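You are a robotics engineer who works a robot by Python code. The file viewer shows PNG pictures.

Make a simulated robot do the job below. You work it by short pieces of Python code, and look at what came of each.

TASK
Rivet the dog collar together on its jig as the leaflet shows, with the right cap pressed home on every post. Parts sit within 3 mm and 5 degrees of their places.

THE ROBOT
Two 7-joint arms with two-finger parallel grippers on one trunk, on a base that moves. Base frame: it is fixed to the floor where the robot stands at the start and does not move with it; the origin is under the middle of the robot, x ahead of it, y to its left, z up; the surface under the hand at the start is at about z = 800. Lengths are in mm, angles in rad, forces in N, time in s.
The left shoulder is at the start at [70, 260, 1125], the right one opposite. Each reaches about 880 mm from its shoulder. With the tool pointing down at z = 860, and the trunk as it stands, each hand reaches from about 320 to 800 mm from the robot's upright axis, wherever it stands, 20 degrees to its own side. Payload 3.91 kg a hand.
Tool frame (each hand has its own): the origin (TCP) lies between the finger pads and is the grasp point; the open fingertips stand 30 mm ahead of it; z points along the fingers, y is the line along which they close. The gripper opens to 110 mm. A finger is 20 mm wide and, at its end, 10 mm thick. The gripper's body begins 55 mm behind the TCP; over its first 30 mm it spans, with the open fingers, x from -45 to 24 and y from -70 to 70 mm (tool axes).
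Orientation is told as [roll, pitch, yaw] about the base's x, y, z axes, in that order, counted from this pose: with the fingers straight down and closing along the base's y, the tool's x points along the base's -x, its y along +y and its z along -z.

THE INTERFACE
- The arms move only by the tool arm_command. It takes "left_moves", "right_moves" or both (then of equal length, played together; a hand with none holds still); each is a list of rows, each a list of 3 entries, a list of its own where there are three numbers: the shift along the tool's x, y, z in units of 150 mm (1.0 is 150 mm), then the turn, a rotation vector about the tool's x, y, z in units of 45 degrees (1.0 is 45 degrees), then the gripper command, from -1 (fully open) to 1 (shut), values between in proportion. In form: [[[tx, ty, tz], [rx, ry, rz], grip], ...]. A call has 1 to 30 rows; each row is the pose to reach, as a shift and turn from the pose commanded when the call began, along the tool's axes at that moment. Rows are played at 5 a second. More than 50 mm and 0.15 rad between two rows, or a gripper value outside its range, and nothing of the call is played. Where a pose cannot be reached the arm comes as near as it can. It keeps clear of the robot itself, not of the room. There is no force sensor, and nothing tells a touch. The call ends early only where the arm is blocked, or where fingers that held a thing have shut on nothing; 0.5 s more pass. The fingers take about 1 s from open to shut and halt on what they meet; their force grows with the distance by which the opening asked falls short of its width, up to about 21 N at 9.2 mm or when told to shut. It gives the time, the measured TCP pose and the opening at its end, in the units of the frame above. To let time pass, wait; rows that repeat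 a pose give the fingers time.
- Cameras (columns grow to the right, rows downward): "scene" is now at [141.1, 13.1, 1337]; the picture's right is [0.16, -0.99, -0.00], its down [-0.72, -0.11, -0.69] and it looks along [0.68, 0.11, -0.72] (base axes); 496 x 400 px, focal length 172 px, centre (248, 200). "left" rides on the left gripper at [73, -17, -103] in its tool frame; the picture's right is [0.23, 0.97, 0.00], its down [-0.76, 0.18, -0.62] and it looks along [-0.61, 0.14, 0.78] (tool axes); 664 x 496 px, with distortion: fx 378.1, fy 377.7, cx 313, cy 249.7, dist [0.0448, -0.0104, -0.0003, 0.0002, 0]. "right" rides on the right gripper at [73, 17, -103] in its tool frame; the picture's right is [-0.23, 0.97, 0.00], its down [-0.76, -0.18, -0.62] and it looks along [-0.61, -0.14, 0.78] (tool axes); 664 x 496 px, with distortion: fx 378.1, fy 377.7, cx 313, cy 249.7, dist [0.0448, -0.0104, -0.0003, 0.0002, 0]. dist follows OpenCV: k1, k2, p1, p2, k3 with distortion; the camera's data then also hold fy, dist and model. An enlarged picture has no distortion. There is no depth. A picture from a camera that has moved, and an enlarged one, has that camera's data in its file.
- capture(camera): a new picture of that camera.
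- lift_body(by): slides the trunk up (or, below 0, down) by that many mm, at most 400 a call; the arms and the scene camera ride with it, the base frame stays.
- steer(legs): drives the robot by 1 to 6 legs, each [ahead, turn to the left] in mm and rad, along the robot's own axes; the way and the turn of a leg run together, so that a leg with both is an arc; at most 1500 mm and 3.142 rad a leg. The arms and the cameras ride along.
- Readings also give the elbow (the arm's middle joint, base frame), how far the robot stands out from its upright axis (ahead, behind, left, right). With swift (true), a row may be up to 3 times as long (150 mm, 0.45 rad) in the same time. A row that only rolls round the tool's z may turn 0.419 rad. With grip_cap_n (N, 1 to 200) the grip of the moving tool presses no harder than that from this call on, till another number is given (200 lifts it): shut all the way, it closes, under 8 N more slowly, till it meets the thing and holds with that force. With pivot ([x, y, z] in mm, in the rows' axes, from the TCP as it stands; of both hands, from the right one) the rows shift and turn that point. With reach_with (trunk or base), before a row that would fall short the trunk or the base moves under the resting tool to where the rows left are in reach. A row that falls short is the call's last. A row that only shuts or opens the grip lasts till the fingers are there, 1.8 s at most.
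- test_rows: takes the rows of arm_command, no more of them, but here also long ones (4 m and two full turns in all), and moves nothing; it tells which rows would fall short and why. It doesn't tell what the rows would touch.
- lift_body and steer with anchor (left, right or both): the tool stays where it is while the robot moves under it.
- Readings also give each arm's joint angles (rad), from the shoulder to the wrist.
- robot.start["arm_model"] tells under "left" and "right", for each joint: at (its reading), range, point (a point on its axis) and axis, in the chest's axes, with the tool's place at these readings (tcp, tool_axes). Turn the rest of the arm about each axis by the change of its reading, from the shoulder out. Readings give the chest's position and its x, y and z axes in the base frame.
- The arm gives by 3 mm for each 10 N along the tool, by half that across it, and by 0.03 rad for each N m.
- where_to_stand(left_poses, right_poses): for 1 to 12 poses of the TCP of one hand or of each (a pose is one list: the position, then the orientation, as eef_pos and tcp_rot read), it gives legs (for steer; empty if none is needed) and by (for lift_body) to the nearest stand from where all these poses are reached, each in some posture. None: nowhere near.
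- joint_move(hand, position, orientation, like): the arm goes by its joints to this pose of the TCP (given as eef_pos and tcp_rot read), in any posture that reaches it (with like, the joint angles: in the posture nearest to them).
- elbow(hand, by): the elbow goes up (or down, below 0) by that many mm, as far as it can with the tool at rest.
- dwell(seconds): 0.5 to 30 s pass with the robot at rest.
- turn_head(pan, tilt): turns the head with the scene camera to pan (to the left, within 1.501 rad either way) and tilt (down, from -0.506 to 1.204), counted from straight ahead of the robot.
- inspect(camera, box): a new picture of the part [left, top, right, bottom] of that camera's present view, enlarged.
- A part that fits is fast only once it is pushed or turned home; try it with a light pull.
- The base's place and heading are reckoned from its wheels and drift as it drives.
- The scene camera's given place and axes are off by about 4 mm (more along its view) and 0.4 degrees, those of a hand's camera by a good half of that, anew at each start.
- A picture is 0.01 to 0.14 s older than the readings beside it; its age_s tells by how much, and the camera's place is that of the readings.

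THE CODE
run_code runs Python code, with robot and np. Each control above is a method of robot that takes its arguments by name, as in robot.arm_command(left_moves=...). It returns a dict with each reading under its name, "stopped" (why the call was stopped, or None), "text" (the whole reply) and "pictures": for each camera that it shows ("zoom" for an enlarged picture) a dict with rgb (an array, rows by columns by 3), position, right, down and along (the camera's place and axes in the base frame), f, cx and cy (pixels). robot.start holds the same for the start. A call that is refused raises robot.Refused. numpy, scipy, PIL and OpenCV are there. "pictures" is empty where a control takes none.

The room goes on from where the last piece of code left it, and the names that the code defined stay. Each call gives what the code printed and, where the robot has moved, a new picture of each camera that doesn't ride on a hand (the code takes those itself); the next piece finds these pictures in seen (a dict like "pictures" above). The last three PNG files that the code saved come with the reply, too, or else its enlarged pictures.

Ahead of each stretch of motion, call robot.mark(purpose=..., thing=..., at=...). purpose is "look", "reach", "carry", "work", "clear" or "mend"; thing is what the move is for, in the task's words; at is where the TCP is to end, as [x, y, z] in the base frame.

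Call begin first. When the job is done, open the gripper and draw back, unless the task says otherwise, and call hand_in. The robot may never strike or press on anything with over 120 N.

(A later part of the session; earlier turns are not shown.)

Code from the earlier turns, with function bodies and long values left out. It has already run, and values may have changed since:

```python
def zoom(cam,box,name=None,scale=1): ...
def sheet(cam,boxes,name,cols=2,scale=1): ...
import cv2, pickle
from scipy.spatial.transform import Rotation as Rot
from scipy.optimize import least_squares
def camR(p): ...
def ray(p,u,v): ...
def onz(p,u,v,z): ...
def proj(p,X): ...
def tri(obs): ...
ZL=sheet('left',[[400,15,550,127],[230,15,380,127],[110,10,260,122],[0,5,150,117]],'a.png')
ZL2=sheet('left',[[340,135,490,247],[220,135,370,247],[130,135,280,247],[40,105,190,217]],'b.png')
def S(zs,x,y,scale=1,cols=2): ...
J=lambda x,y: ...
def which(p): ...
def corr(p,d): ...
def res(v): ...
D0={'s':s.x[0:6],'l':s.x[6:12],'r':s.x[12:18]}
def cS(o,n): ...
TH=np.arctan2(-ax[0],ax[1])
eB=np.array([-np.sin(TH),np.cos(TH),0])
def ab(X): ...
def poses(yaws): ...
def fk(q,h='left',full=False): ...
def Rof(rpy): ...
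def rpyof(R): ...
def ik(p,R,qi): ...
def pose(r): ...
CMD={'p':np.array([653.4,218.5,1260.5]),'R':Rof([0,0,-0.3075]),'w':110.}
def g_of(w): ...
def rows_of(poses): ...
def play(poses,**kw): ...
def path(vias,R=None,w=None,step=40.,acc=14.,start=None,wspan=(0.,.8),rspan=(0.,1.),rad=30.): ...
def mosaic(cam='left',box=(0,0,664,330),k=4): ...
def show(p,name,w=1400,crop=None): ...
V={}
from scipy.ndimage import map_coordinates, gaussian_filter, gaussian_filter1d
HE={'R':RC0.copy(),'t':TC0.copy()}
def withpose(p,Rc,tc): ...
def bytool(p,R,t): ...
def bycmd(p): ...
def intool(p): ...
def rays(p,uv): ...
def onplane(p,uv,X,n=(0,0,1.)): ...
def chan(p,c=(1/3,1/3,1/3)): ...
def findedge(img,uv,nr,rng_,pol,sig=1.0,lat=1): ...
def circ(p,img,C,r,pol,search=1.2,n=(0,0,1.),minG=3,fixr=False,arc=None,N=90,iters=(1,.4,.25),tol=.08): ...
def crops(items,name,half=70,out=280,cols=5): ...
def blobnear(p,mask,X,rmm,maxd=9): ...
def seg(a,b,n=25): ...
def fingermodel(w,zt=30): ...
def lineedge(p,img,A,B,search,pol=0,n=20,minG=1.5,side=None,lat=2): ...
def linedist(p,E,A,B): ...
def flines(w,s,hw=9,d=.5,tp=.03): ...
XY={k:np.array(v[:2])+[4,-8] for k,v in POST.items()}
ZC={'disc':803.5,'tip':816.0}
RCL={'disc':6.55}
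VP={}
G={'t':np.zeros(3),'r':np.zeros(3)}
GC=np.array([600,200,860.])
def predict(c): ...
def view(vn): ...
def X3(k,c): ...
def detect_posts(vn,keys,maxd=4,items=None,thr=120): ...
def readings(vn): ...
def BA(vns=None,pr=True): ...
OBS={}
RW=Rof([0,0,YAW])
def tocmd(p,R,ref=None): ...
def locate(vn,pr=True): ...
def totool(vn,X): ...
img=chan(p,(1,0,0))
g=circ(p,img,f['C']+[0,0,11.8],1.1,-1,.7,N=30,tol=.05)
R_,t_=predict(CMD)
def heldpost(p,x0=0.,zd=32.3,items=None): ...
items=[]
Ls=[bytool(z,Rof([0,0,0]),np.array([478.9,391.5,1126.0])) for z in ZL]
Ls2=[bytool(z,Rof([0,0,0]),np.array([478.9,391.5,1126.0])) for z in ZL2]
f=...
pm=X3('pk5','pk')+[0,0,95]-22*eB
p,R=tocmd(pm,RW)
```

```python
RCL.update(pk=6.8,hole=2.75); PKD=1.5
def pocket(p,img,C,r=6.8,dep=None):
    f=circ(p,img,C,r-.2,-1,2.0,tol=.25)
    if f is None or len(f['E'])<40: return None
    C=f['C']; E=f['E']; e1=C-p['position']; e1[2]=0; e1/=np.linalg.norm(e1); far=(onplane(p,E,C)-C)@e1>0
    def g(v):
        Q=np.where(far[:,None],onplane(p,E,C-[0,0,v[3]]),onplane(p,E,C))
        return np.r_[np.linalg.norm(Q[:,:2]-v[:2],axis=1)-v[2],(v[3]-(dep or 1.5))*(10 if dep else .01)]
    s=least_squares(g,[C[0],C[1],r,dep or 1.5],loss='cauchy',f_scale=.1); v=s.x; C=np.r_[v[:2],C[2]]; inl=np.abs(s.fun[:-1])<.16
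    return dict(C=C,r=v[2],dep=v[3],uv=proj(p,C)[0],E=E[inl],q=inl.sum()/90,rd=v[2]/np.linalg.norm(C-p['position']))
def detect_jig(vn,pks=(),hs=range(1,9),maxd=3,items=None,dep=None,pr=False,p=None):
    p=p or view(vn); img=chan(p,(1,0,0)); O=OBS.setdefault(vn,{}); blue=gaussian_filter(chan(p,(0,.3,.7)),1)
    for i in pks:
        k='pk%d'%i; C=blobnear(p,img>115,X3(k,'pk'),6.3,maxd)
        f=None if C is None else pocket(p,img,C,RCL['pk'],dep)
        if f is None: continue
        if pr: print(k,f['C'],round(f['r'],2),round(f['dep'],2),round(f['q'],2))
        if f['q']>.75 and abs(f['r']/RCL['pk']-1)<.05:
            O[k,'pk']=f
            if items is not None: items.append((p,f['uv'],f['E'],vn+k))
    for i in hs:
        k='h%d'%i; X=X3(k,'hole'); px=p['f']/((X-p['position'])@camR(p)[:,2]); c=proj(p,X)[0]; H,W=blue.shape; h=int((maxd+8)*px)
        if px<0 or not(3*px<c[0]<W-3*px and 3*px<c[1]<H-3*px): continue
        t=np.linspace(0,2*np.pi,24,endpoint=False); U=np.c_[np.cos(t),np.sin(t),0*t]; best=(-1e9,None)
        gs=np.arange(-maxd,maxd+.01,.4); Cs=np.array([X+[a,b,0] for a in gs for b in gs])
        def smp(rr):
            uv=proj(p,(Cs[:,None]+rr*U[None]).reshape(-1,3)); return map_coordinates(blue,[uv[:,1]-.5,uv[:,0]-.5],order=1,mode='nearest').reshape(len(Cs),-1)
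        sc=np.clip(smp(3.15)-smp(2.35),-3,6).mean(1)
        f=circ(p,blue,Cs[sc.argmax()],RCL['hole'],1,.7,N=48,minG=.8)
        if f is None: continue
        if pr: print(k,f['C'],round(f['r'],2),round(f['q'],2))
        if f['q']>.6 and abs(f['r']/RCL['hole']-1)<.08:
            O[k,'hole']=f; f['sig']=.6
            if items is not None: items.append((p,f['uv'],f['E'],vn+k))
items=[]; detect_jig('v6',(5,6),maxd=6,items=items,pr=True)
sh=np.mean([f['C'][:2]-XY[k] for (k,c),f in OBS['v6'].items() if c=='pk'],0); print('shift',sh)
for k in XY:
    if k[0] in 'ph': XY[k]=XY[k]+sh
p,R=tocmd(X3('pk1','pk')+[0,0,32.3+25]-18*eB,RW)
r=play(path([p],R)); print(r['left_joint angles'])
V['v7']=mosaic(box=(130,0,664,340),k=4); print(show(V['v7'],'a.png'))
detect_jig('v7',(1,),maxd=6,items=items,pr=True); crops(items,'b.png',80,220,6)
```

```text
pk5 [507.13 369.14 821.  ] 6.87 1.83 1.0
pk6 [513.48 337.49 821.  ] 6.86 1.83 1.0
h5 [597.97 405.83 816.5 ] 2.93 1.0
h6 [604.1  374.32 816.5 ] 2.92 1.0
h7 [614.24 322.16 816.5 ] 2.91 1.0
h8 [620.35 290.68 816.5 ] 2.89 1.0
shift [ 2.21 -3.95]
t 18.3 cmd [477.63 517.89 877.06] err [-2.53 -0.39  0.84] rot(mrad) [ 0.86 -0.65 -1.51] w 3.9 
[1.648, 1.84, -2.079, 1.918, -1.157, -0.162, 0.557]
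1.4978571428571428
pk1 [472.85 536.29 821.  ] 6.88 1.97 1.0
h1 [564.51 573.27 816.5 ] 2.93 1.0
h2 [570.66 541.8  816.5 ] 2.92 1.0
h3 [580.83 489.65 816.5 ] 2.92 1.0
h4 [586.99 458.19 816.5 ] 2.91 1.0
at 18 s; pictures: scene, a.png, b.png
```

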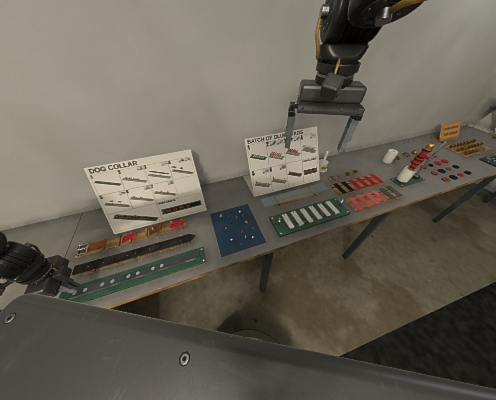

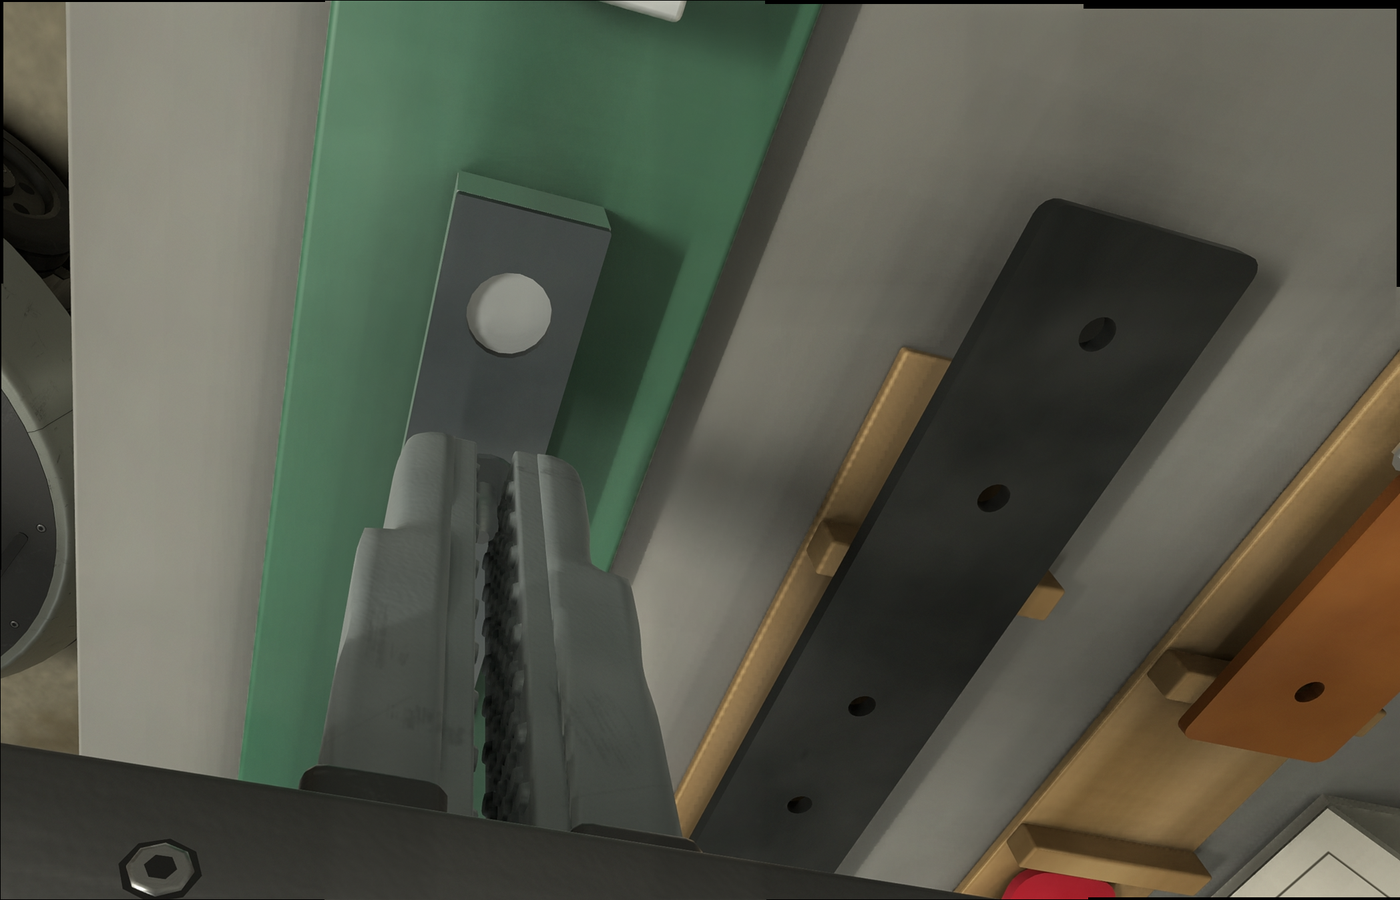

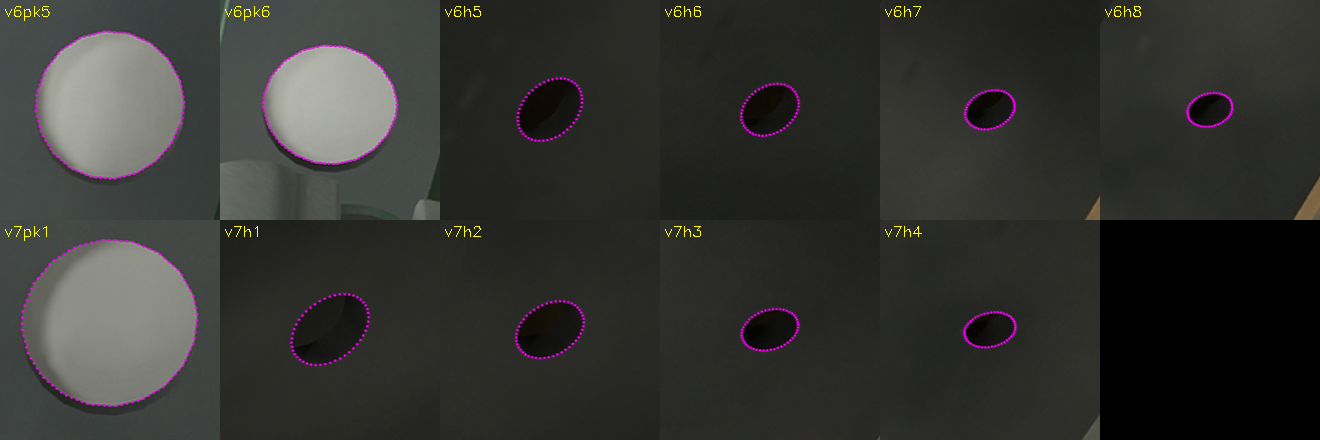

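```python
def merge(zs,f):
    x0=min(-z['cx']/z['f'] for z in zs); y0=min(-z['cy']/z['f'] for z in zs)
    x1=max((z['rgb'].shape[1]-z['cx'])/z['f'] for z in zs); y1=max((z['rgb'].shape[0]-z['cy'])/z['f'] for z in zs)
    W,H=int((x1-x0)*f),int((y1-y0)*f); cx,cy=-x0*f,-y0*f
    A=np.zeros((H,W,3),np.float32); Wt=np.zeros((H,W),np.float32)
    for z in zs:
        s=f/z['f']; M=np.array([[s,0,cx+s*(.5-z['cx'])-.5],[0,s,cy+s*(.5-z['cy'])-.5]]); h,w=z['rgb'].shape[:2]
        m=(np.minimum(np.minimum(np.arange(h),np.arange(h)[::-1]),30)[:,None]*np.minimum(np.minimum(np.arange(w),np.arange(w)[::-1]),30)[None]).astype(np.float32)
        m=cv2.warpAffine(m,M,(W,H)); A+=cv2.warpAffine(z['rgb'].astype(np.float32),M,(W,H),flags=cv2.INTER_CUBIC,borderMode=cv2.BORDER_REPLICATE)*m[...,None]; Wt+=m
    o=dict(zs[0]); o.update(rgb=np.clip(A/np.maximum(Wt,1e-6)[...,None],0,255).astype(np.uint8),f=f,cx=cx,cy=cy); return o
V['s0']=merge(ZL+ZL2,1700.); V['s0'].update(free=True,log=-1)
p_,R_=tocmd(np.array([478.9+2.2,391.5-3.5,1126.0]),Rof([0,0,0])); V['s0']['cmd']={'p':p_,'R':R_,'w':110}
RCL.update(pk=6.87,hole=2.92)
detect_jig('s0',range(1,9),maxd=4,pr=True)
def BA(vns=None,pr=True):
    vns=[v for v in (vns or OBS) if OBS[v]]; ks=sorted({k for v in vns for k,c in OBS[v]}); cs=sorted({c for v in vns for k,c in OBS[v]}); rs=[c for c in cs if c in RCL]
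    RDG={v:readings(v) for v in vns}; nv=len(vns)
    D={v:(np.array([ks.index(k) for k,c in OBS[v]]),np.array([cs.index(c) for k,c in OBS[v]]),np.array([f['uv'] for f in OBS[v].values()]),np.array([rs.index(c) if c in rs else -1 for k,c in OBS[v]]),np.array([f.get('rd',0) for f in OBS[v].values()]),np.array([f.get('sig',.4) for f in OBS[v].values()])) for v in vns}
    ipk=[ks.index('pk%d'%i) for i in range(1,9)] if 'pk8' in ks else None; ih=[ks.index('h%d'%i) for i in range(1,9)] if ipk else None
    def un(x):
        i=6+6*nv; j=i+2*len(ks); return x[:3],x[3:6]*1e-3,x[6:i].reshape(-1,6),x[i:j].reshape(-1,2),x[j:j+len(cs)],x[j+len(cs):]
    def f(x,rep=False):
        gt,gr,dv,xy,zc,rc=un(x); Rg=Rot.from_rotvec(gr).as_matrix(); out=[]; Rd=Rot.from_rotvec(dv[:,3:]*1e-3).as_matrix()
        for v,d,Rv in zip(vns,dv,Rd):
            p=V[v]; c=p['cmd']; R=Rv@Rg@c['R']; t=Rg@(c['p']-GC)+GC+gt+d[:3]; ik_,ic,uv,ir,rd,sg=D[v]; X=np.c_[xy[ik_],zc[ic]]
            c=(X-(t+R@HE['t']))@(R@HE['R']); e=c[:,:2]/c[:,2:]*p['f']+[p['cx'],p['cy']]-uv
            m=(ir>=0)&(rd>0); er=rd[m]*np.linalg.norm(c[m],axis=1)-rc[ir[m]]; w=np.array([.05,.05,1]) if p.get('free') else np.ones(3); M=R@RDG[v][0].T
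            out+=[(e/sg[:,None]).ravel(),er/.03,w*d[:3]/.6,w[0]*d[3:]/2.5,w[0]**3*(t-RDG[v][1])/.8*(not p.get('free')),np.array([M[2,1],M[0,2],M[1,0]])/.002*(not p.get('free'))]
            if rep:
                VP[v]=(R,t)
                if pr: print(v,len(uv),'px',round(float(np.sqrt((e**2).mean())),2),'dev',d,'rdg',t-RDG[v][1])
        if ipk:
            ss=[]
            for ii in (ipk,ih):
                Q=xy[ii]-xy[ii[0]]; u=Q[-1]/np.linalg.norm(Q[-1]); out.append((Q@[u[1],-u[0]])/.02); ss.append(Q@u)
            dd=np.diff(ss[0]); out+=[(ss[0]-ss[1])/.02,(dd[0::2]-dd[0::2].mean())/.03,(dd[1::2]-dd[1::2].mean())/.03]
            if rep and pr: print('spacing',dd,np.diff(ss[1]))
        return np.concatenate(out)
    d0=[]
    for v in vns:
        R,t=predict(V[v]['cmd']); d0.append(np.r_[VP[v][1]-t,1e3*Rot.from_matrix(VP[v][0]@R.T).as_rotvec()] if v in VP else np.zeros(6))
    s=least_squares(f,np.r_[G['t'],G['r']*1e3,np.ravel(d0),np.ravel([XY[k] for k in ks]),[ZC[c] for c in cs],[RCL[c] for c in rs]],x_scale='jac',max_nfev=8)
    s=least_squares(f,s.x,x_scale='jac',loss='soft_l1',f_scale=2.5,max_nfev=15)
    f(s.x,True); gt,gr,dv,xy,zc,rc=un(s.x); G.update(t=gt,r=gr); XY.update(zip(ks,xy)); ZC.update(zip(cs,zc)); RCL.update(zip(rs,rc))
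    print('G',gt,gr*1e3,'Z',{c:round(float(ZC[c]),2) for c in cs},'R',{c:round(float(RCL[c]),3) for c in rs})
BA()
for k in ('pk1','pk8','h1','h8'): print(k,XY[k])
ax=XY['pk1']-XY['pk8']; print(np.degrees(np.arctan2(-ax[0],ax[1])),np.degrees(TH))
```

```text
pk1 [472.99 536.   821.  ] 6.8 1.68 1.0
pk2 [479.47 504.64 821.  ] 6.82 1.76 1.0
pk3 [490.17 452.66 821.  ] 6.83 1.78 1.0
pk4 [496.64 421.32 821.  ] 6.85 1.99 1.0
pk5 [507.35 369.41 821.  ] 6.86 2.04 1.0
pk6 [513.78 338.06 821.  ] 6.84 1.88 1.0
pk7 [524.44 286.19 821.  ] 6.81 1.7 1.0
pk8 [530.88 254.89 821.  ] 6.8 1.69 1.0
h1 [564.07 572.37 816.5 ] 2.86 1.0
h2 [570.32 541.06 816.5 ] 2.86 1.0
h3 [580.67 489.19 816.5 ] 2.89 1.0
h4 [586.94 457.89 816.5 ] 2.88 1.0
h5 [597.27 406.04 816.5 ] 2.89 1.0
h6 [603.52 374.75 816.5 ] 2.88 1.0
h7 [613.86 322.96 816.5 ] 2.87 1.0
h8 [620.1  291.72 816.5 ] 2.86 1.0
v1 10 px 0.04 dev [ 0.01  0.09  0.2   0.81 -1.26 -2.22] rdg [-0.11  0.31 -0.63]
v2 14 px 0.03 dev [-0.21  0.1  -0.12  1.   -1.92  1.14] rdg [ 0.82 -0.33  0.38]
v0 12 px 0.05 dev [ 0.55 -0.24  0.2  -2.84  0.89  0.37] rdg [-1.1  -0.39 -0.05]
v3 4 px 0.06 dev [ 0.12  0.1  -0.12  0.79  0.64  1.48] rdg [-0.49  0.33  0.  ]
v6 6 px 0.07 dev [-0.65  0.48 -0.48 -0.77  0.04 -0.43] rdg [0.25 0.12 0.13]
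v7 5 px 0.06 dev [ 0.15 -0.55 -0.15 -0.21 -1.   -0.83] rdg [ 0.57 -0.03  0.15]
s0 16 px 0.06 dev [-1.66  0.92  0.48 -0.33 -2.8  -5.07] rdg [-87.14  85.12 -67.01]
spacing [31.92 52.86 31.92 52.86 31.92 52.85 31.92] [31.92 52.86 31.92 52.86 31.92 52.85 31.92]
G [-1.93 -0.7   0.13] [ 2.15  0.08 -0.4 ] Z {'disc': 805.75, 'hole': 816.84, 'pk': 822.3, 'tip': 817.56} R {'disc': 6.552, 'hole': 2.887, 'pk': 6.804}
pk1 [472.06 535.94]
pk8 [528.7  255.34]
h1 [563.42 572.39]
h8 [618.45 291.47]
11.4129598192717 11.635350558622056
at 18 s; pictures: none, as the robot has not moved
```

```python
TH=np.arctan2(-ax[0],ax[1]); YAW=TH-np.pi/2; RW=Rof([0,0,YAW]); eA=np.array([np.cos(TH),np.sin(TH),0]); eB=np.array([-np.sin(TH),np.cos(TH),0])
# disc thickness
p=view('v2'); img=chan(p,(0,.3,.7))
for k in 'BCE':
    C=X3(k,'disc'); e=p['position']-C; e[2]=0; e/=np.linalg.norm(e); zz=np.arange(0,3,.15); uv=proj(p,[C+e*6.55-[0,0,z] for z in zz])
    print(k,map_coordinates(img,[uv[:,1]-.5,uv[:,0]-.5],order=1).round())
held=np.array([-.17,.06,32.3])
tgt=X3('pk1','pk')+[0,0,3.0]-RW@held
p,R=tocmd(tgt,RW,'v7')
r=play(path([p+[0,0,9],p],R,acc=7,rad=8))
def look(vn,box=(230,60,664,335),k=4): V[vn]=mosaic(box=box,k=k); OBS[vn]={}; VP.pop(vn,None); return V[vn]
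look('v8'); detect_jig('v8',pr=True); locate('v8'); print('pocket in tool',totool('v8',X3('pk1','pk'))-held); show(V['v8'],'a.png',1200)
def baredges(vn,b0,b1,end=False):
    p=view(vn); img=chan(p,(-1,1,0)); o=X3('pk1','pk'); out=[]
    for a in (-12,12):
        E=lineedge(p,img,o+a*eA+b0*eB,o+a*eA+b1*eB,1.2,1,side=eA*np.sign(a),minG=.5); out.append(np.mean((onplane(p,E,o)-o)@eA))
    if end:
        E=lineedge(p,chan(p),o-8*eA+16*eB,o+8*eA+16*eB,1.5,1,side=eB); out.append(np.mean((onplane(p,E,o)-o)@eB))
    return np.array(out)
print(baredges('v7',-10,14,True),baredges('v8',11,15,True),baredges('v6',-190,-130))
```

```text
B [84. 61. 51. 54. 57. 59. 58. 57. 55. 53. 53. 54. 56. 58. 60. 63. 67. 69. 72. 72.]
C [95. 69. 53. 57. 59. 60. 59. 59. 58. 56. 52. 51. 51. 55. 59. 63. 67. 70. 72. 74.]
E [96. 65. 44. 46. 51. 51. 51. 50. 49. 47. 42. 35. 35. 36. 38. 40. 41. 43. 45. 48.]
t 19.5 cmd [473.61 537.28 856.89] err [-2.01 -1.68  1.11] rot(mrad) [ 0.19 -2.3   2.37] w 3.9 
h1 [562.99 573.2  816.84] 2.9 1.0
h2 [568.94 542.05 816.84] 2.89 1.0
h3 [578.79 490.46 816.84] 2.88 1.0
v8 n 3 res 0.27 dev [ 0.09 -0.76  0.48 -2.78 -0.92  1.69] pose [471.91 535.88 858.23] [-0.59 -2.51  2.52]
pocket in tool [0.29 0.12 3.63]
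[-12.08  12.05  16.45] [-11.79  12.31  16.92] [-12.06  12.07]
at 19 s; pictures: scene, a.png
```

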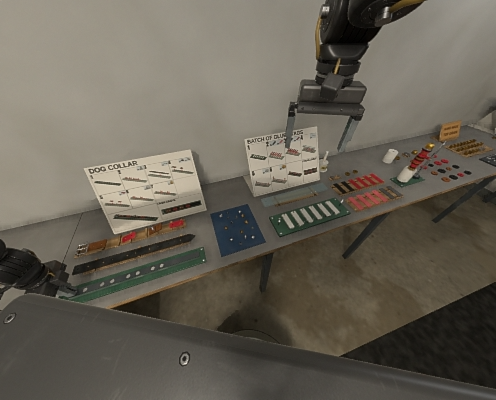

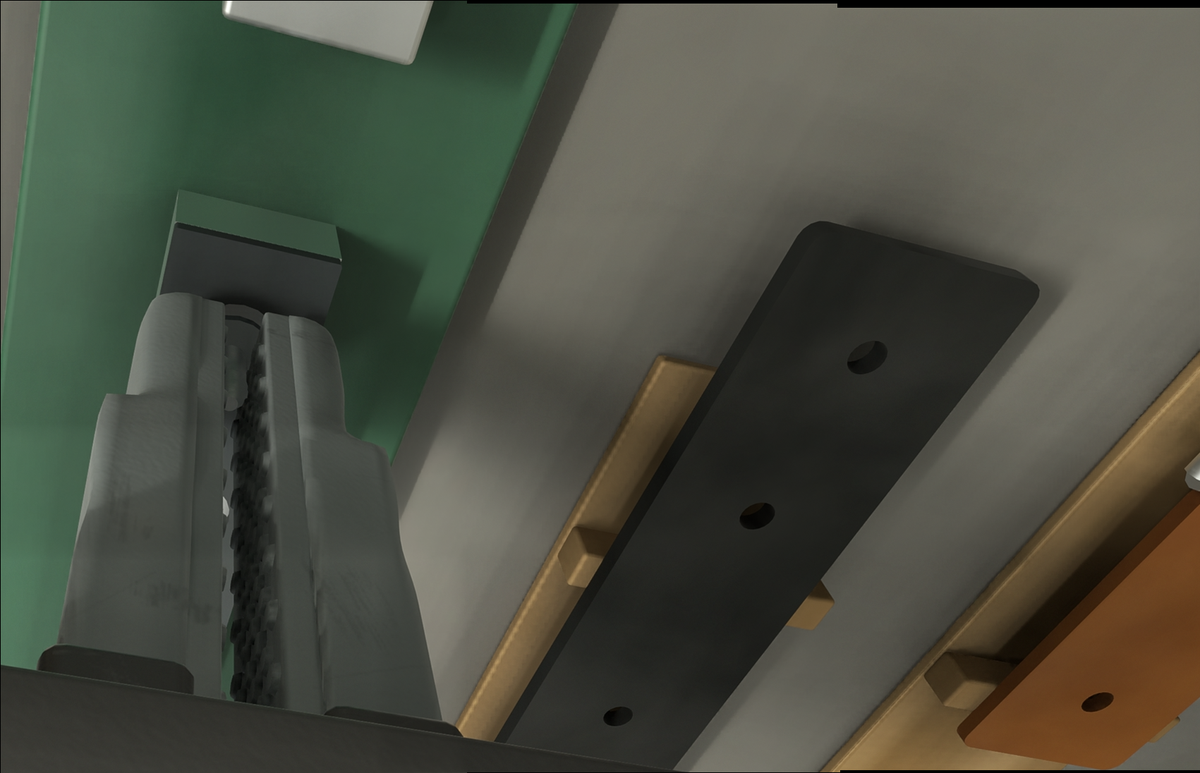

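```python
LN={}
def detect_bar(vn,search=1.5):
    p=view(vn); img=chan(p,(-1,1,0)); o=X3('pk1','pk'); R,t=VP[vn] if vn in VP else predict(V[vn]['cmd']); b=(t-o)@eB; L=[]
    h=t[2]-30-ZC['pk']; b0=b+74.7-(74.7-12)*(134+h)/134; b1=min(b+45,15)
    for a in (-12.06,12.06):
        A,B=o+a*eA+b0*eB,o+a*eA+b1*eB; E=lineedge(p,img,A,B,search,1,side=eA*np.sign(a),minG=.5)
        if len(E)>8: L.append((E,A,B))
    if b>-36:
        A,B=o-9*eA+16.45*eB,o+9*eA+16.45*eB; E=lineedge(p,chan(p),A,B,search,1,side=eB)
        if len(E)>8: L.append((E,A,B))
    LN[vn]=L
def locate(vn,pr=True):
    p=V[vn]; O=OBS[vn]; X=np.array([X3(k,c) for k,c in O]).reshape(-1,3); uv=np.array([f['uv'] for f in O.values()]).reshape(-1,2); R0,t0=predict(p['cmd'])
    rr=[(i,f['rd'],RCL[c]) for i,((k,c),f) in enumerate(O.items()) if c in RCL and f.get('rd',0)>0]; sg=np.array([f.get('sig',.3) for f in O.values()])[:,None]
    def f(d):
        q=bytool(p,Rot.from_rotvec(d[3:]*1e-3).as_matrix()@R0,t0+d[:3])
        return np.concatenate([((proj(q,X)-uv)/sg).ravel()]+[linedist(q,E,A,B)/np.sqrt(len(E))/.5 for E,A,B in LN.get(vn,[])]+[[(rd*np.linalg.norm(X[i]-q['position'])-r)/.03 for i,rd,r in rr],d[:3]/1.,d[3:]/3.])
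    s=least_squares(f,np.zeros(6)); s=least_squares(f,s.x,loss='soft_l1',f_scale=2.5); d=s.x; VP[vn]=(Rot.from_rotvec(d[3:]*1e-3).as_matrix()@R0,t0+d[:3])
    if pr: print(vn,'n',len(X),len(LN.get(vn,[])),'chi2',round(2*s.cost,1),'dev',d,'pose',VP[vn][1],1e3*(rpyof(VP[vn][0])-[0,0,YAW]))
    return 2*s.cost
detect_bar('v8'); locate('v8'); print('pocket in tool',totool('v8',X3('pk1','pk'))-held,baredges('v8',11,15,True))
def ring(C,r,n=60,t0=0,t1=360):
    t=np.radians(np.linspace(t0,t1,n)); return np.array(C)+r*np.c_[np.cos(t),np.sin(t),0*t]
def boost(p,lo=15,hi=110):
    q=dict(p); q['rgb']=np.clip((p['rgb'].astype(float)-lo)*255/(hi-lo),0,255).astype(np.uint8); return q
z=intool(boost(mosaic(box=(258,145,368,227),k=6)))
E=np.vstack([proj(z,ring(held,6.55,9,-20,40)),proj(z,ring(held+[0,0,1.75],6.55,9,-20,40)),proj(z,ring(totool('v8',X3('pk1','pk')),6.8,9,-20,40)),proj(z,ring(held-[0,0,11.8],1.16,9))])
c=proj(z,[2,0,32])[0]; crops([(z,c,None,''),(z,c,E,'')],'a.png',140,640)
```

```text
v8 n 3 3 chi2 8.4 dev [-0.06 -1.15  0.94  0.08  0.94  5.32] pose [471.75 535.49 858.69] [-1.83  0.67  6.15]
pocket in tool [0.52 0.4  4.09] [-12.09  12.09  16.47]
at 19 s; pictures: a.png
```

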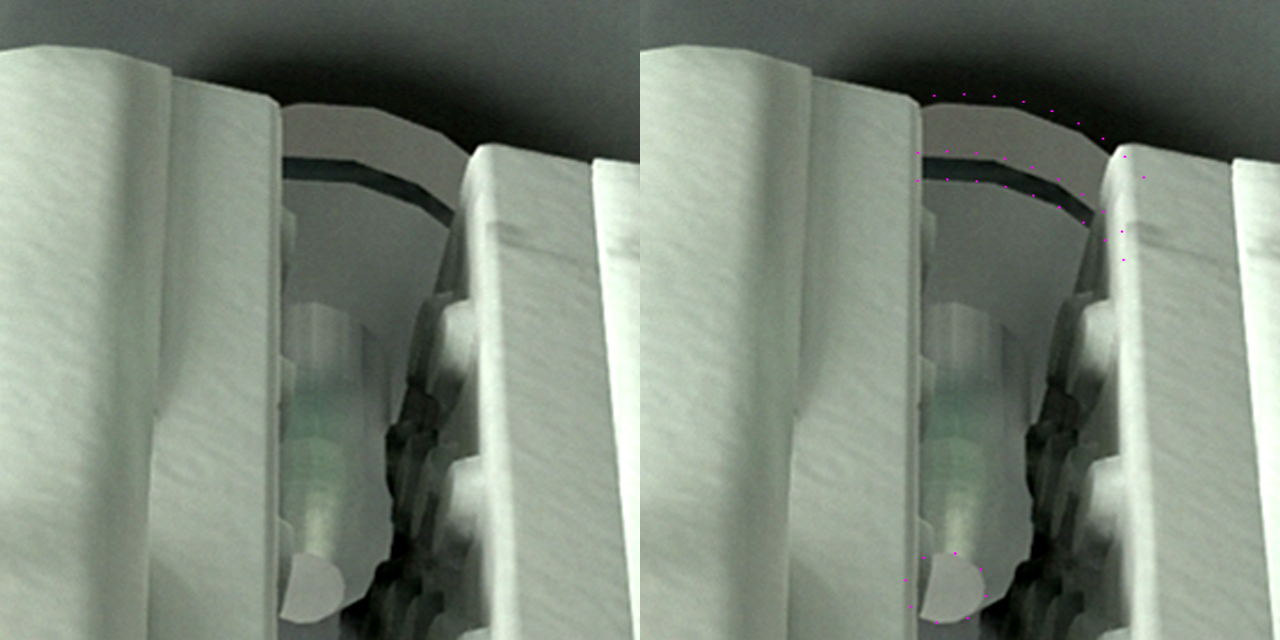

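```python
look('v8b'); detect_jig('v8b'); detect_bar('v8b'); locate('v8b'); print('pocket in tool',totool('v8b',X3('pk1','pk'))-held)
for k in OBS['v8']: print(k,OBS['v8'][k]['uv'],OBS['v8b'][k]['uv'])
for a,b in zip(LN['v8'],LN['v8b']): print(linedist(view('v8'),a[0],a[1],a[2]).mean(),linedist(view('v8'),b[0],b[1],b[2]).mean())
print(V['v8']['age_s'],V['v8b']['age_s'],V['v8']['position'],V['v8b']['position'])
```

```text
v8b n 3 3 chi2 8.0 dev [-0.08 -1.13  0.91  0.05  0.68  5.14] pose [471.74 535.51 858.67] [-1.59  0.59  5.98]
pocket in tool [0.5  0.4  4.06]
('h1', 'hole') [1229.41  507.26] [1229.4   507.26]
('h2', 'hole') [1073.42  731.88] [1073.41  731.88]
('h3', 'hole') [ 876.16 1015.88] [ 876.17 1015.89]
0.2518957619546058 0.232143504125351
-0.3343758998979892 -0.3745976406008597
0.24602012475342097 -0.06385265402324518
0.024 0.024 [438.9 603.3 960.7] [438.9 603.3 960.7]
at 19 s; pictures: 187_zoom.png, 188_zoom.png, 189_zoom.png
```

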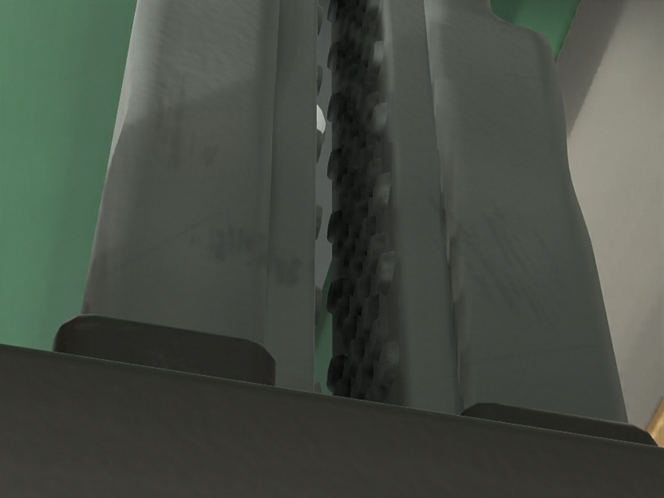

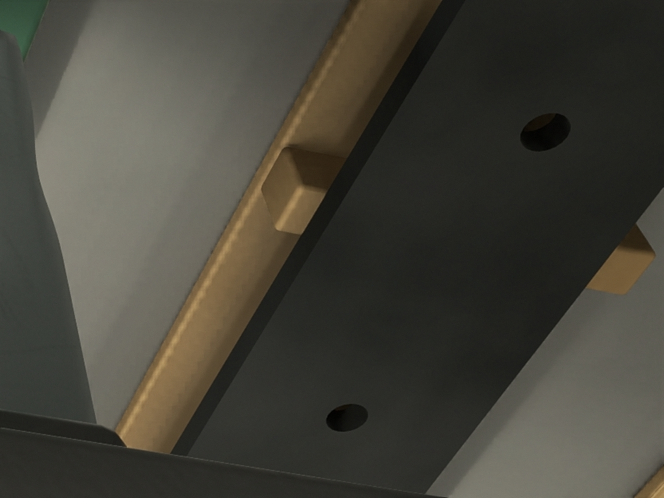

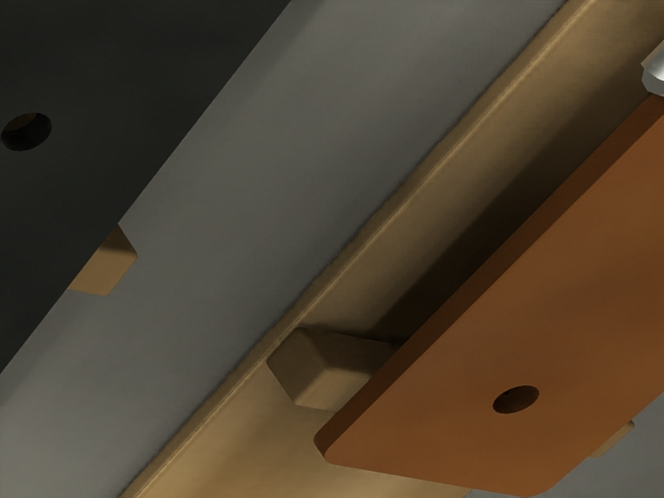

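```python
del OBS['v8b']
def detect_bar(vn,search=1.5):
    p=view(vn); img=chan(p,(-1,1,0)); o=X3('pk1','pk'); R,t=VP[vn] if vn in VP else predict(V[vn]['cmd']); b=(t-o)@eB; L=[]
    h=t[2]-30-ZC['pk']; b0=b+74.7-(74.7-12)*(134+h)/134; b1=min(b+45,15); dz=np.array([0,0,1.5])
    for a in (-12.03,12.06):
        A,B=o+a*eA+b0*eB-dz*(a<0),o+a*eA+b1*eB-dz*(a<0); E=lineedge(p,img,A,B,search,1,side=eA*np.sign(a),minG=.5)
        if len(E)>8: L.append((E,A,B))
    if b>-36:
        A,B=o-9*eA+16.07*eB-dz,o+9*eA+16.07*eB-dz; E=lineedge(p,chan(p),A,B,search,1,side=eB)
        if len(E)>8: L.append((E,A,B))
    LN[vn]=L
def rimcheck(vn,i):
    p=view(vn); C=X3('pk%d'%i,'pk'); t=np.radians(np.linspace(0,24,14)); U=np.cos(t)[:,None]*eB+np.sin(t)[:,None]*eA
    uv=proj(p,C+6.8*U); nr=proj(p,C+6.9*U)-uv; nr/=np.linalg.norm(nr,axis=1)[:,None]
    E,g=findedge(chan(p),uv,nr,6,-1); return round(float(np.median(np.linalg.norm((onplane(p,E,C)-C),axis=1))-RCL['pk']),2)
detect_bar('v8'); locate('v8'); print('pocket in tool',totool('v8',X3('pk1','pk'))-held,rimcheck('v8',1))
```

```text
v8 n 3 3 chi2 5.2 dev [-0.17 -0.96  0.83 -0.54 -0.51  3.97] pose [471.65 535.68 858.58] [-0.54 -0.24  4.8 ]
pocket in tool [0.35 0.42 3.98] -0.08
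at 19 s; pictures: none, as the robot has not moved
```

```python
d=RW@np.array([.3,.42,1.9])
r=play([(CMD['p']+d,CMD['R'],0.)])
look('v9'); detect_jig('v9'); detect_bar('v9'); locate('v9'); print('pocket in tool',totool('v9',X3('pk1','pk'))-held,rimcheck('v9',1))
def tipview(vn,name='a.png',half=170,out=500,lo=10,hi=150):
    q=intool(boost(V[vn],lo,hi)); crops([(q,proj(q,[3,0,32])[0],None,vn)],name,half,out)
tipview('v9')
```

```text
t 20.0 cmd [473.96 537.66 854.99] err [-2.46 -1.16 -0.89] rot(mrad) [ 0.19 -2.3   2.37] w 3.9 
v9 n 3 3 chi2 4.5 dev [-0.23 -0.93  0.31 -0.71 -0.24  4.16] pose [471.94 536.09 856.16] [-0.84 -0.35  4.99]
pocket in tool [0.01 0.06 1.56] -0.09
at 20 s; pictures: scene, a.png
```

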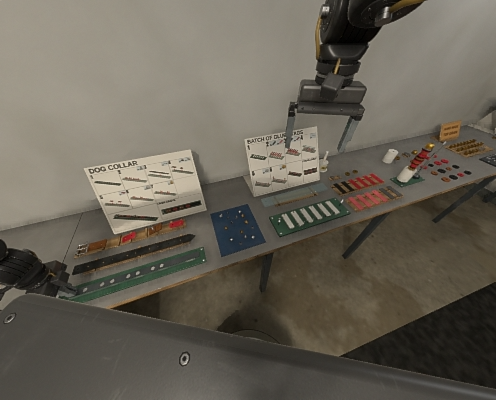

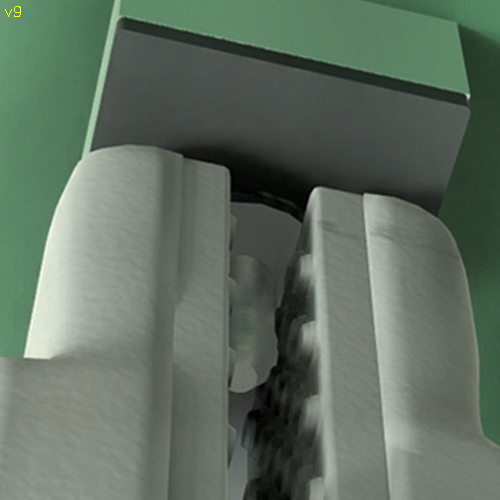

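```python
r=play([(CMD['p']+RW@np.array([-.04,.06,1.7]),CMD['R'],0.)])
look('v10'); detect_jig('v10'); detect_bar('v10'); locate('v10'); print('pocket in tool',totool('v10',X3('pk1','pk'))-held,rimcheck('v10',1))
tipview('v10')
```

```text
t 20.5 cmd [474.03 537.63 853.29] err [-3.03 -0.03  0.01] rot(mrad) [ 0.19 -2.3   2.37] w 3.9 
v10 n 3 3 chi2 4.6 dev [-0.27 -0.85  0.47 -0.63 -0.09  4.02] pose [471.96 536.15 854.62] [-0.97 -0.24  4.85]
pocket in tool [-0.05  0.02  0.02] -0.23
at 21 s; pictures: scene, a.png
```

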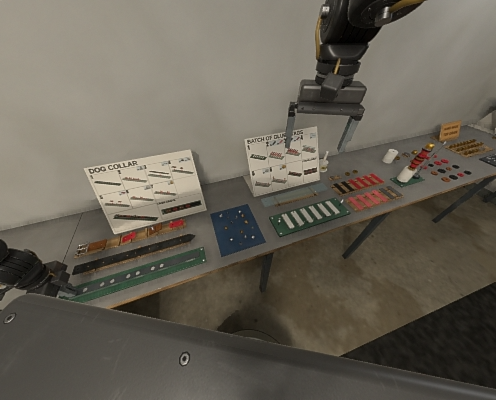

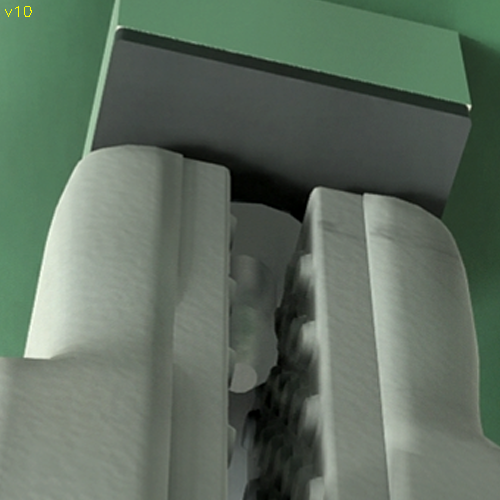

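```python
def postcheck(vn,X,items=None):
    p=view(vn); img=chan(p,(1,0,0))
    f=circ(p,img,X,6.55,-1,1.5,fixr=True,arc=lambda t:np.abs(t)>30,minG=1.5); g=circ(p,img,(f['C'] if f else X)+[0,0,11.8],1.16,-1,.7,N=30,tol=.05,minG=1,fixr=True)
    if items is not None and f and g: items.append((p,f['uv'],np.vstack([f['E'],g['E']]),vn))
    return f,g
robot.mark(purpose='clear',thing='rivet post',at=[472,536,885])
r=play([(CMD['p'],CMD['R'],14.)])
look('v11'); detect_jig('v11'); detect_bar('v11'); locate('v11'); items=[]
f,g=postcheck('v11',X3('pk1','pk'),items); print(f['C']-X3('pk1','pk'),f['q'],g['C']-X3('pk1','pk'),g['q']); crops(items,'a.png',150,500)
```

```text
t 21.3 cmd [474.03 537.63 853.29] err [-2.93  0.17 -0.29] rot(mrad) [-0.21 -0.34  2.37] w 14.0 
v11 n 3 3 chi2 4.8 dev [-0.19 -0.68  0.1  -0.42  0.43  4.26] pose [472.04 536.32 854.25] [-1.44  0.08  5.09]
[-0.1   0.26  0.  ] 0.9066666666666666 [-0.14  0.28 11.8 ] 1.0
at 21 s; pictures: scene, a.png
```

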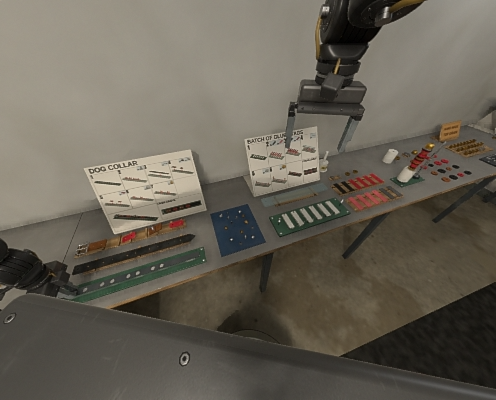

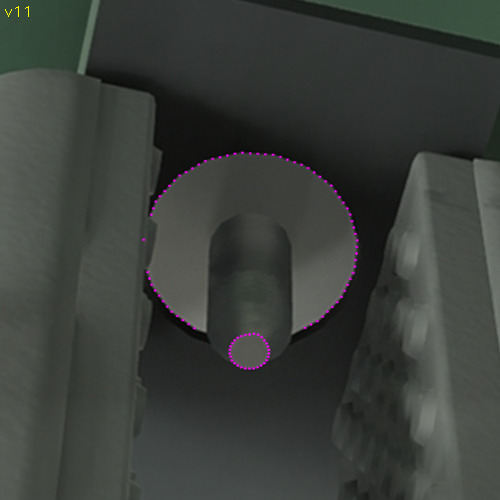

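```python
LEFT=list('BCDEFGH'); DS=D0['s'].copy()
def matcheck(name='m.png',maxd=5,fit=True):
    global DS
    z0=zoom('scene',[197,196,279,262]); z=corr(z0,DS); img=chan(z,(1,0,0)); O={}
    for k in LEFT:
        C=blobnear(z,(img>85)&(z['rgb'][...,2]>80)&(chan(z,(1,0,-1))<12),X3(k,'disc'),6.3,maxd)
        f=None if C is None else circ(z,img,C,6.55,-1,2.5,arc=lambda t:np.abs(t)>30,fixr=True,tol=.2)
        if f and f['q']>.7: O[k]=f
    if fit and O:
        d0=DS.copy(); DS=least_squares(lambda d:np.r_[(proj(corr(z0,d),[X3(k,'disc') for k in O])-[f['uv'] for f in O.values()]).ravel()/.3,(d-d0)[:3]/3,(d-d0)[3:]/.004],DS,x_scale='jac').x
    z=corr(z0,DS); print('mat:',{k:(round(float(np.linalg.norm(onplane(z,O[k]['uv'],X3(k,'disc'))[0]-X3(k,'disc'))),1) if k in O else None) for k in LEFT})
    E=[proj(z,ring(X3(k,'disc'),9,14)) for k in LEFT+CAPS]
    if name: crops([(z,np.array([248,200.]),np.vstack(E) if E else None,'')],name,200,560)
    return z,O
CAPS=[]; z,O=matcheck(maxd=8); z,O=matcheck()
show(z,'a.png',992)
```

```text
mat: {'B': 0.1, 'C': 0.1, 'D': 0.0, 'E': 0.0, 'F': 0.1, 'G': 0.1, 'H': 0.1}
mat: {'B': 0.0, 'C': 0.0, 'D': 0.1, 'E': 0.0, 'F': 0.1, 'G': 0.1, 'H': 0.0}
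at 21 s; pictures: m.png, a.png
```

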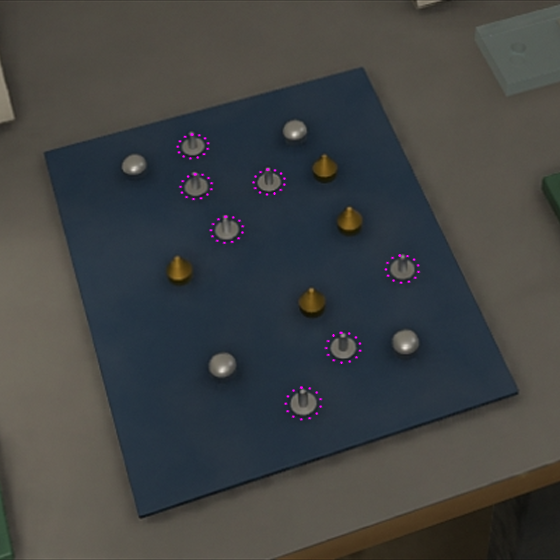

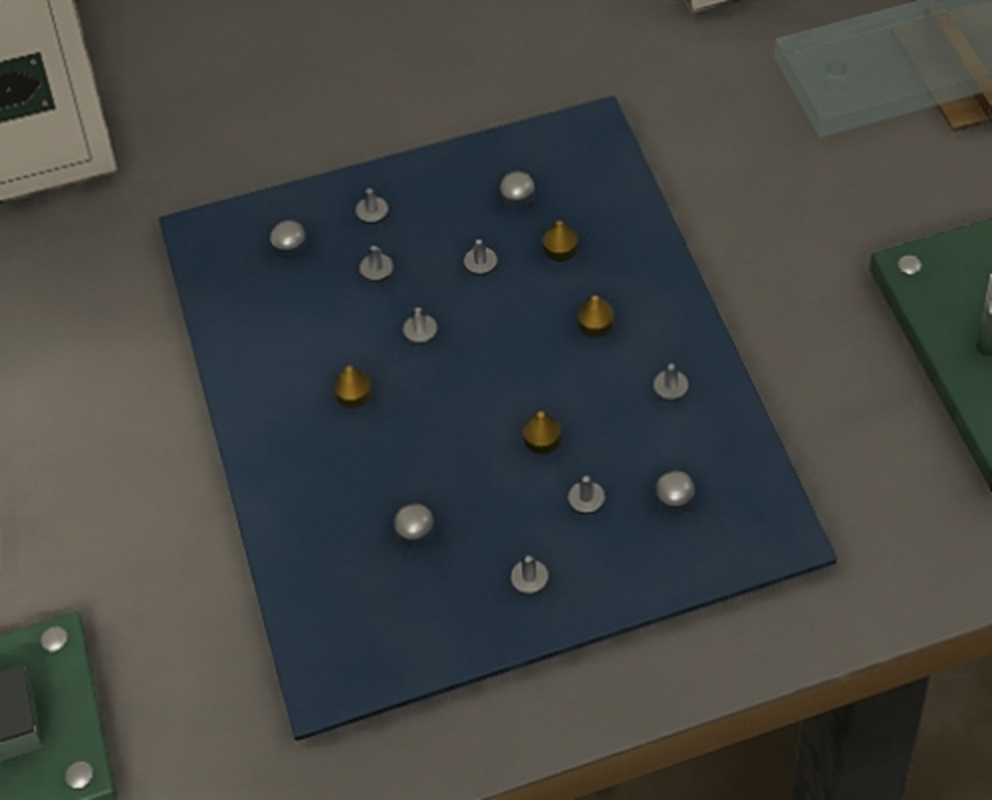

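```python
ZC['mat']=ZC['disc']-1.45
X,e=tri([(z,349/2,367/2),(view('v2'),914*1.69286,567*1.69286)]); print('spike tip',X,e); ZC['stip']=X[2]
X,e=tri([(z,288/2,235/2),(view('v2'),1175*1.69286,580*1.69286)]); print('dome',X,e); zd=X[2]
for k,uv in {'s1':(541,414),'s2':(349,367),'s3':(595,297),'s4':(559,221)}.items(): XY[k]=onz(z,uv[0]/2,uv[1]/2,ZC['stip'])[:2]
for k,uv in {'d1':(414,521),'d2':(675,488),'d3':(517,186),'d4':(288,235)}.items(): XY[k]=onz(z,uv[0]/2,uv[1]/2,zd)[:2]
CAPS=['d1','d2','d3','d4','s1','s2','s3','s4']; print({k:XY[k] for k in CAPS})
def clearance(k,w,others):
    o=[]
    for j in others:
        if j==k: continue
        d=XY[j]-XY[k]; a,b=abs(d@eA[:2])-(w/2+10),abs(d@eB[:2])-10; o.append((round(float(np.hypot(max(a,0),max(b,0))-6.6),1),j))
    return sorted(o)[:2]
for k in LEFT: print(k,clearance(k,14,LEFT+CAPS))
for k in CAPS: print(k,clearance(k,22,CAPS))
NV=[20]
def nv(): NV[0]+=1; return 'v%d'%NV[0]
def reach_post(k):
    X=X3(k,'disc')+[0,0,32.3]; robot.mark(purpose='reach',thing='rivet post',at=X.round().tolist())
    p,R=tocmd(X,RW,'v3')
    r=play(path([CMD['p']+[0,0,42],p+[0,0,52],p],R,14,step=46,acc=12,rad=27))
    vn=nv(); look(vn,(258,145,368,227),6); items=[]; f,g=postcheck(vn,X3(k,'disc'),items); R_,t_=predict(CMD)
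    if not items: show(V[vn],'a.png',600); return None
    crops(items,'a.png',200,400); d=R_.T@(g['C']-t_); print('post in tool',d,round(f['q'],2),round(g['q'],2),R_.T@(f['C']-t_))
    return d if (f['q']>.6 and g['q']>.7 and not r['stopped']) else None
d=reach_post('B')
```

```text
spike tip [674.05   0.98 819.42] [0.58, 0.58]
dome [750.56  22.48 808.98] [0.08, 0.08]
{'d1': array([611.28, -17.84]), 'd2': array([ 610.76, -113.59]), 'd3': array([762.34, -72.37]), 'd4': array([750.65,  22.52]), 's1': array([643.  , -68.37]), 's2': array([674.76,   1.03]), 's3': array([693.32, -95.59]), 's4': array([732.95, -86.48])}
B [(14.3, 'C'), (21.8, 'd1')]
C [(7.4, 's1'), (14.3, 'B')]
D [(16.8, 's3'), (22.0, 'd2')]
E [(11.8, 'G'), (15.5, 's2')]
F [(12.7, 'd3'), (16.4, 's4')]
G [(5.8, 'H'), (11.8, 'E')]
H [(5.8, 'G'), (19.4, 'd4')]
d1 [(38.4, 's2'), (39.2, 's1')]
d2 [(27.5, 's1'), (56.9, 's3')]
d3 [(4.0, 's4'), (44.6, 's3')]
d4 [(51.0, 's2'), (78.7, 'd3')]
s1 [(27.5, 'd2'), (28.6, 's3')]
s2 [(38.4, 'd1'), (50.4, 's1')]
s3 [(13.0, 's4'), (28.6, 's1')]
s4 [(4.0, 'd3'), (13.0, 's3')]
t 25.5 cmd [586.71 -56.24 838.59] err [-2.31 -2.26 -0.49] rot(mrad) [2.55 2.68 3.68] w 14.0 
post in tool [ 1.08  0.89 20.62] 1.0 1.0 [ 1.05  0.94 32.42]
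at 26 s; pictures: scene, a.png
```

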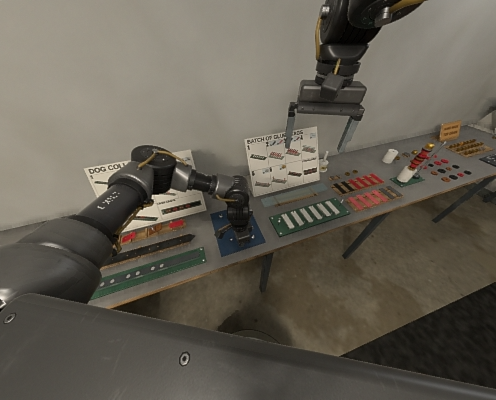

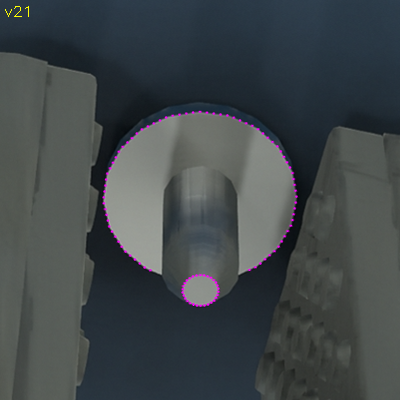

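```python
p=intool(V['v21']); f=circ(p,chan(p,(1,0,0)),[1.05,.94,32.42],6.55,-1,.5,arc=lambda t:np.abs(t)>30); print('radius',f['r'],'-> z',(32.42-HE['t'][2])*6.552/f['r']+HE['t'][2])
p=intool(V['v4']); f=circ(p,chan(p,(1,0,0)),[.78,.42,32.3],6.55,-1,.5,arc=lambda t:np.abs(t)>30); print('radius',f['r'],'-> z',(32.3-HE['t'][2])*6.552/f['r']+HE['t'][2])
look('v21w',(130,0,664,350)); show(V['v21w'],'a.png',1100)
items=[]
for vn,k in (('v2','s2'),('v3','s2'),('v21w','s1'),('v2','d4'),('v3','d4'),('v21w','d1')):
    p=view(vn); items.append((p,proj(p,X3(k,'mat')+[0,0,6])[0],None,vn+k))
crops(items,'b.png',100,420,3)
```

```text
radius 6.505216479331187 -> z 33.40110098135976
radius 6.519193963884319 -> z 32.98589909988287
at 26 s; pictures: a.png, b.png
```

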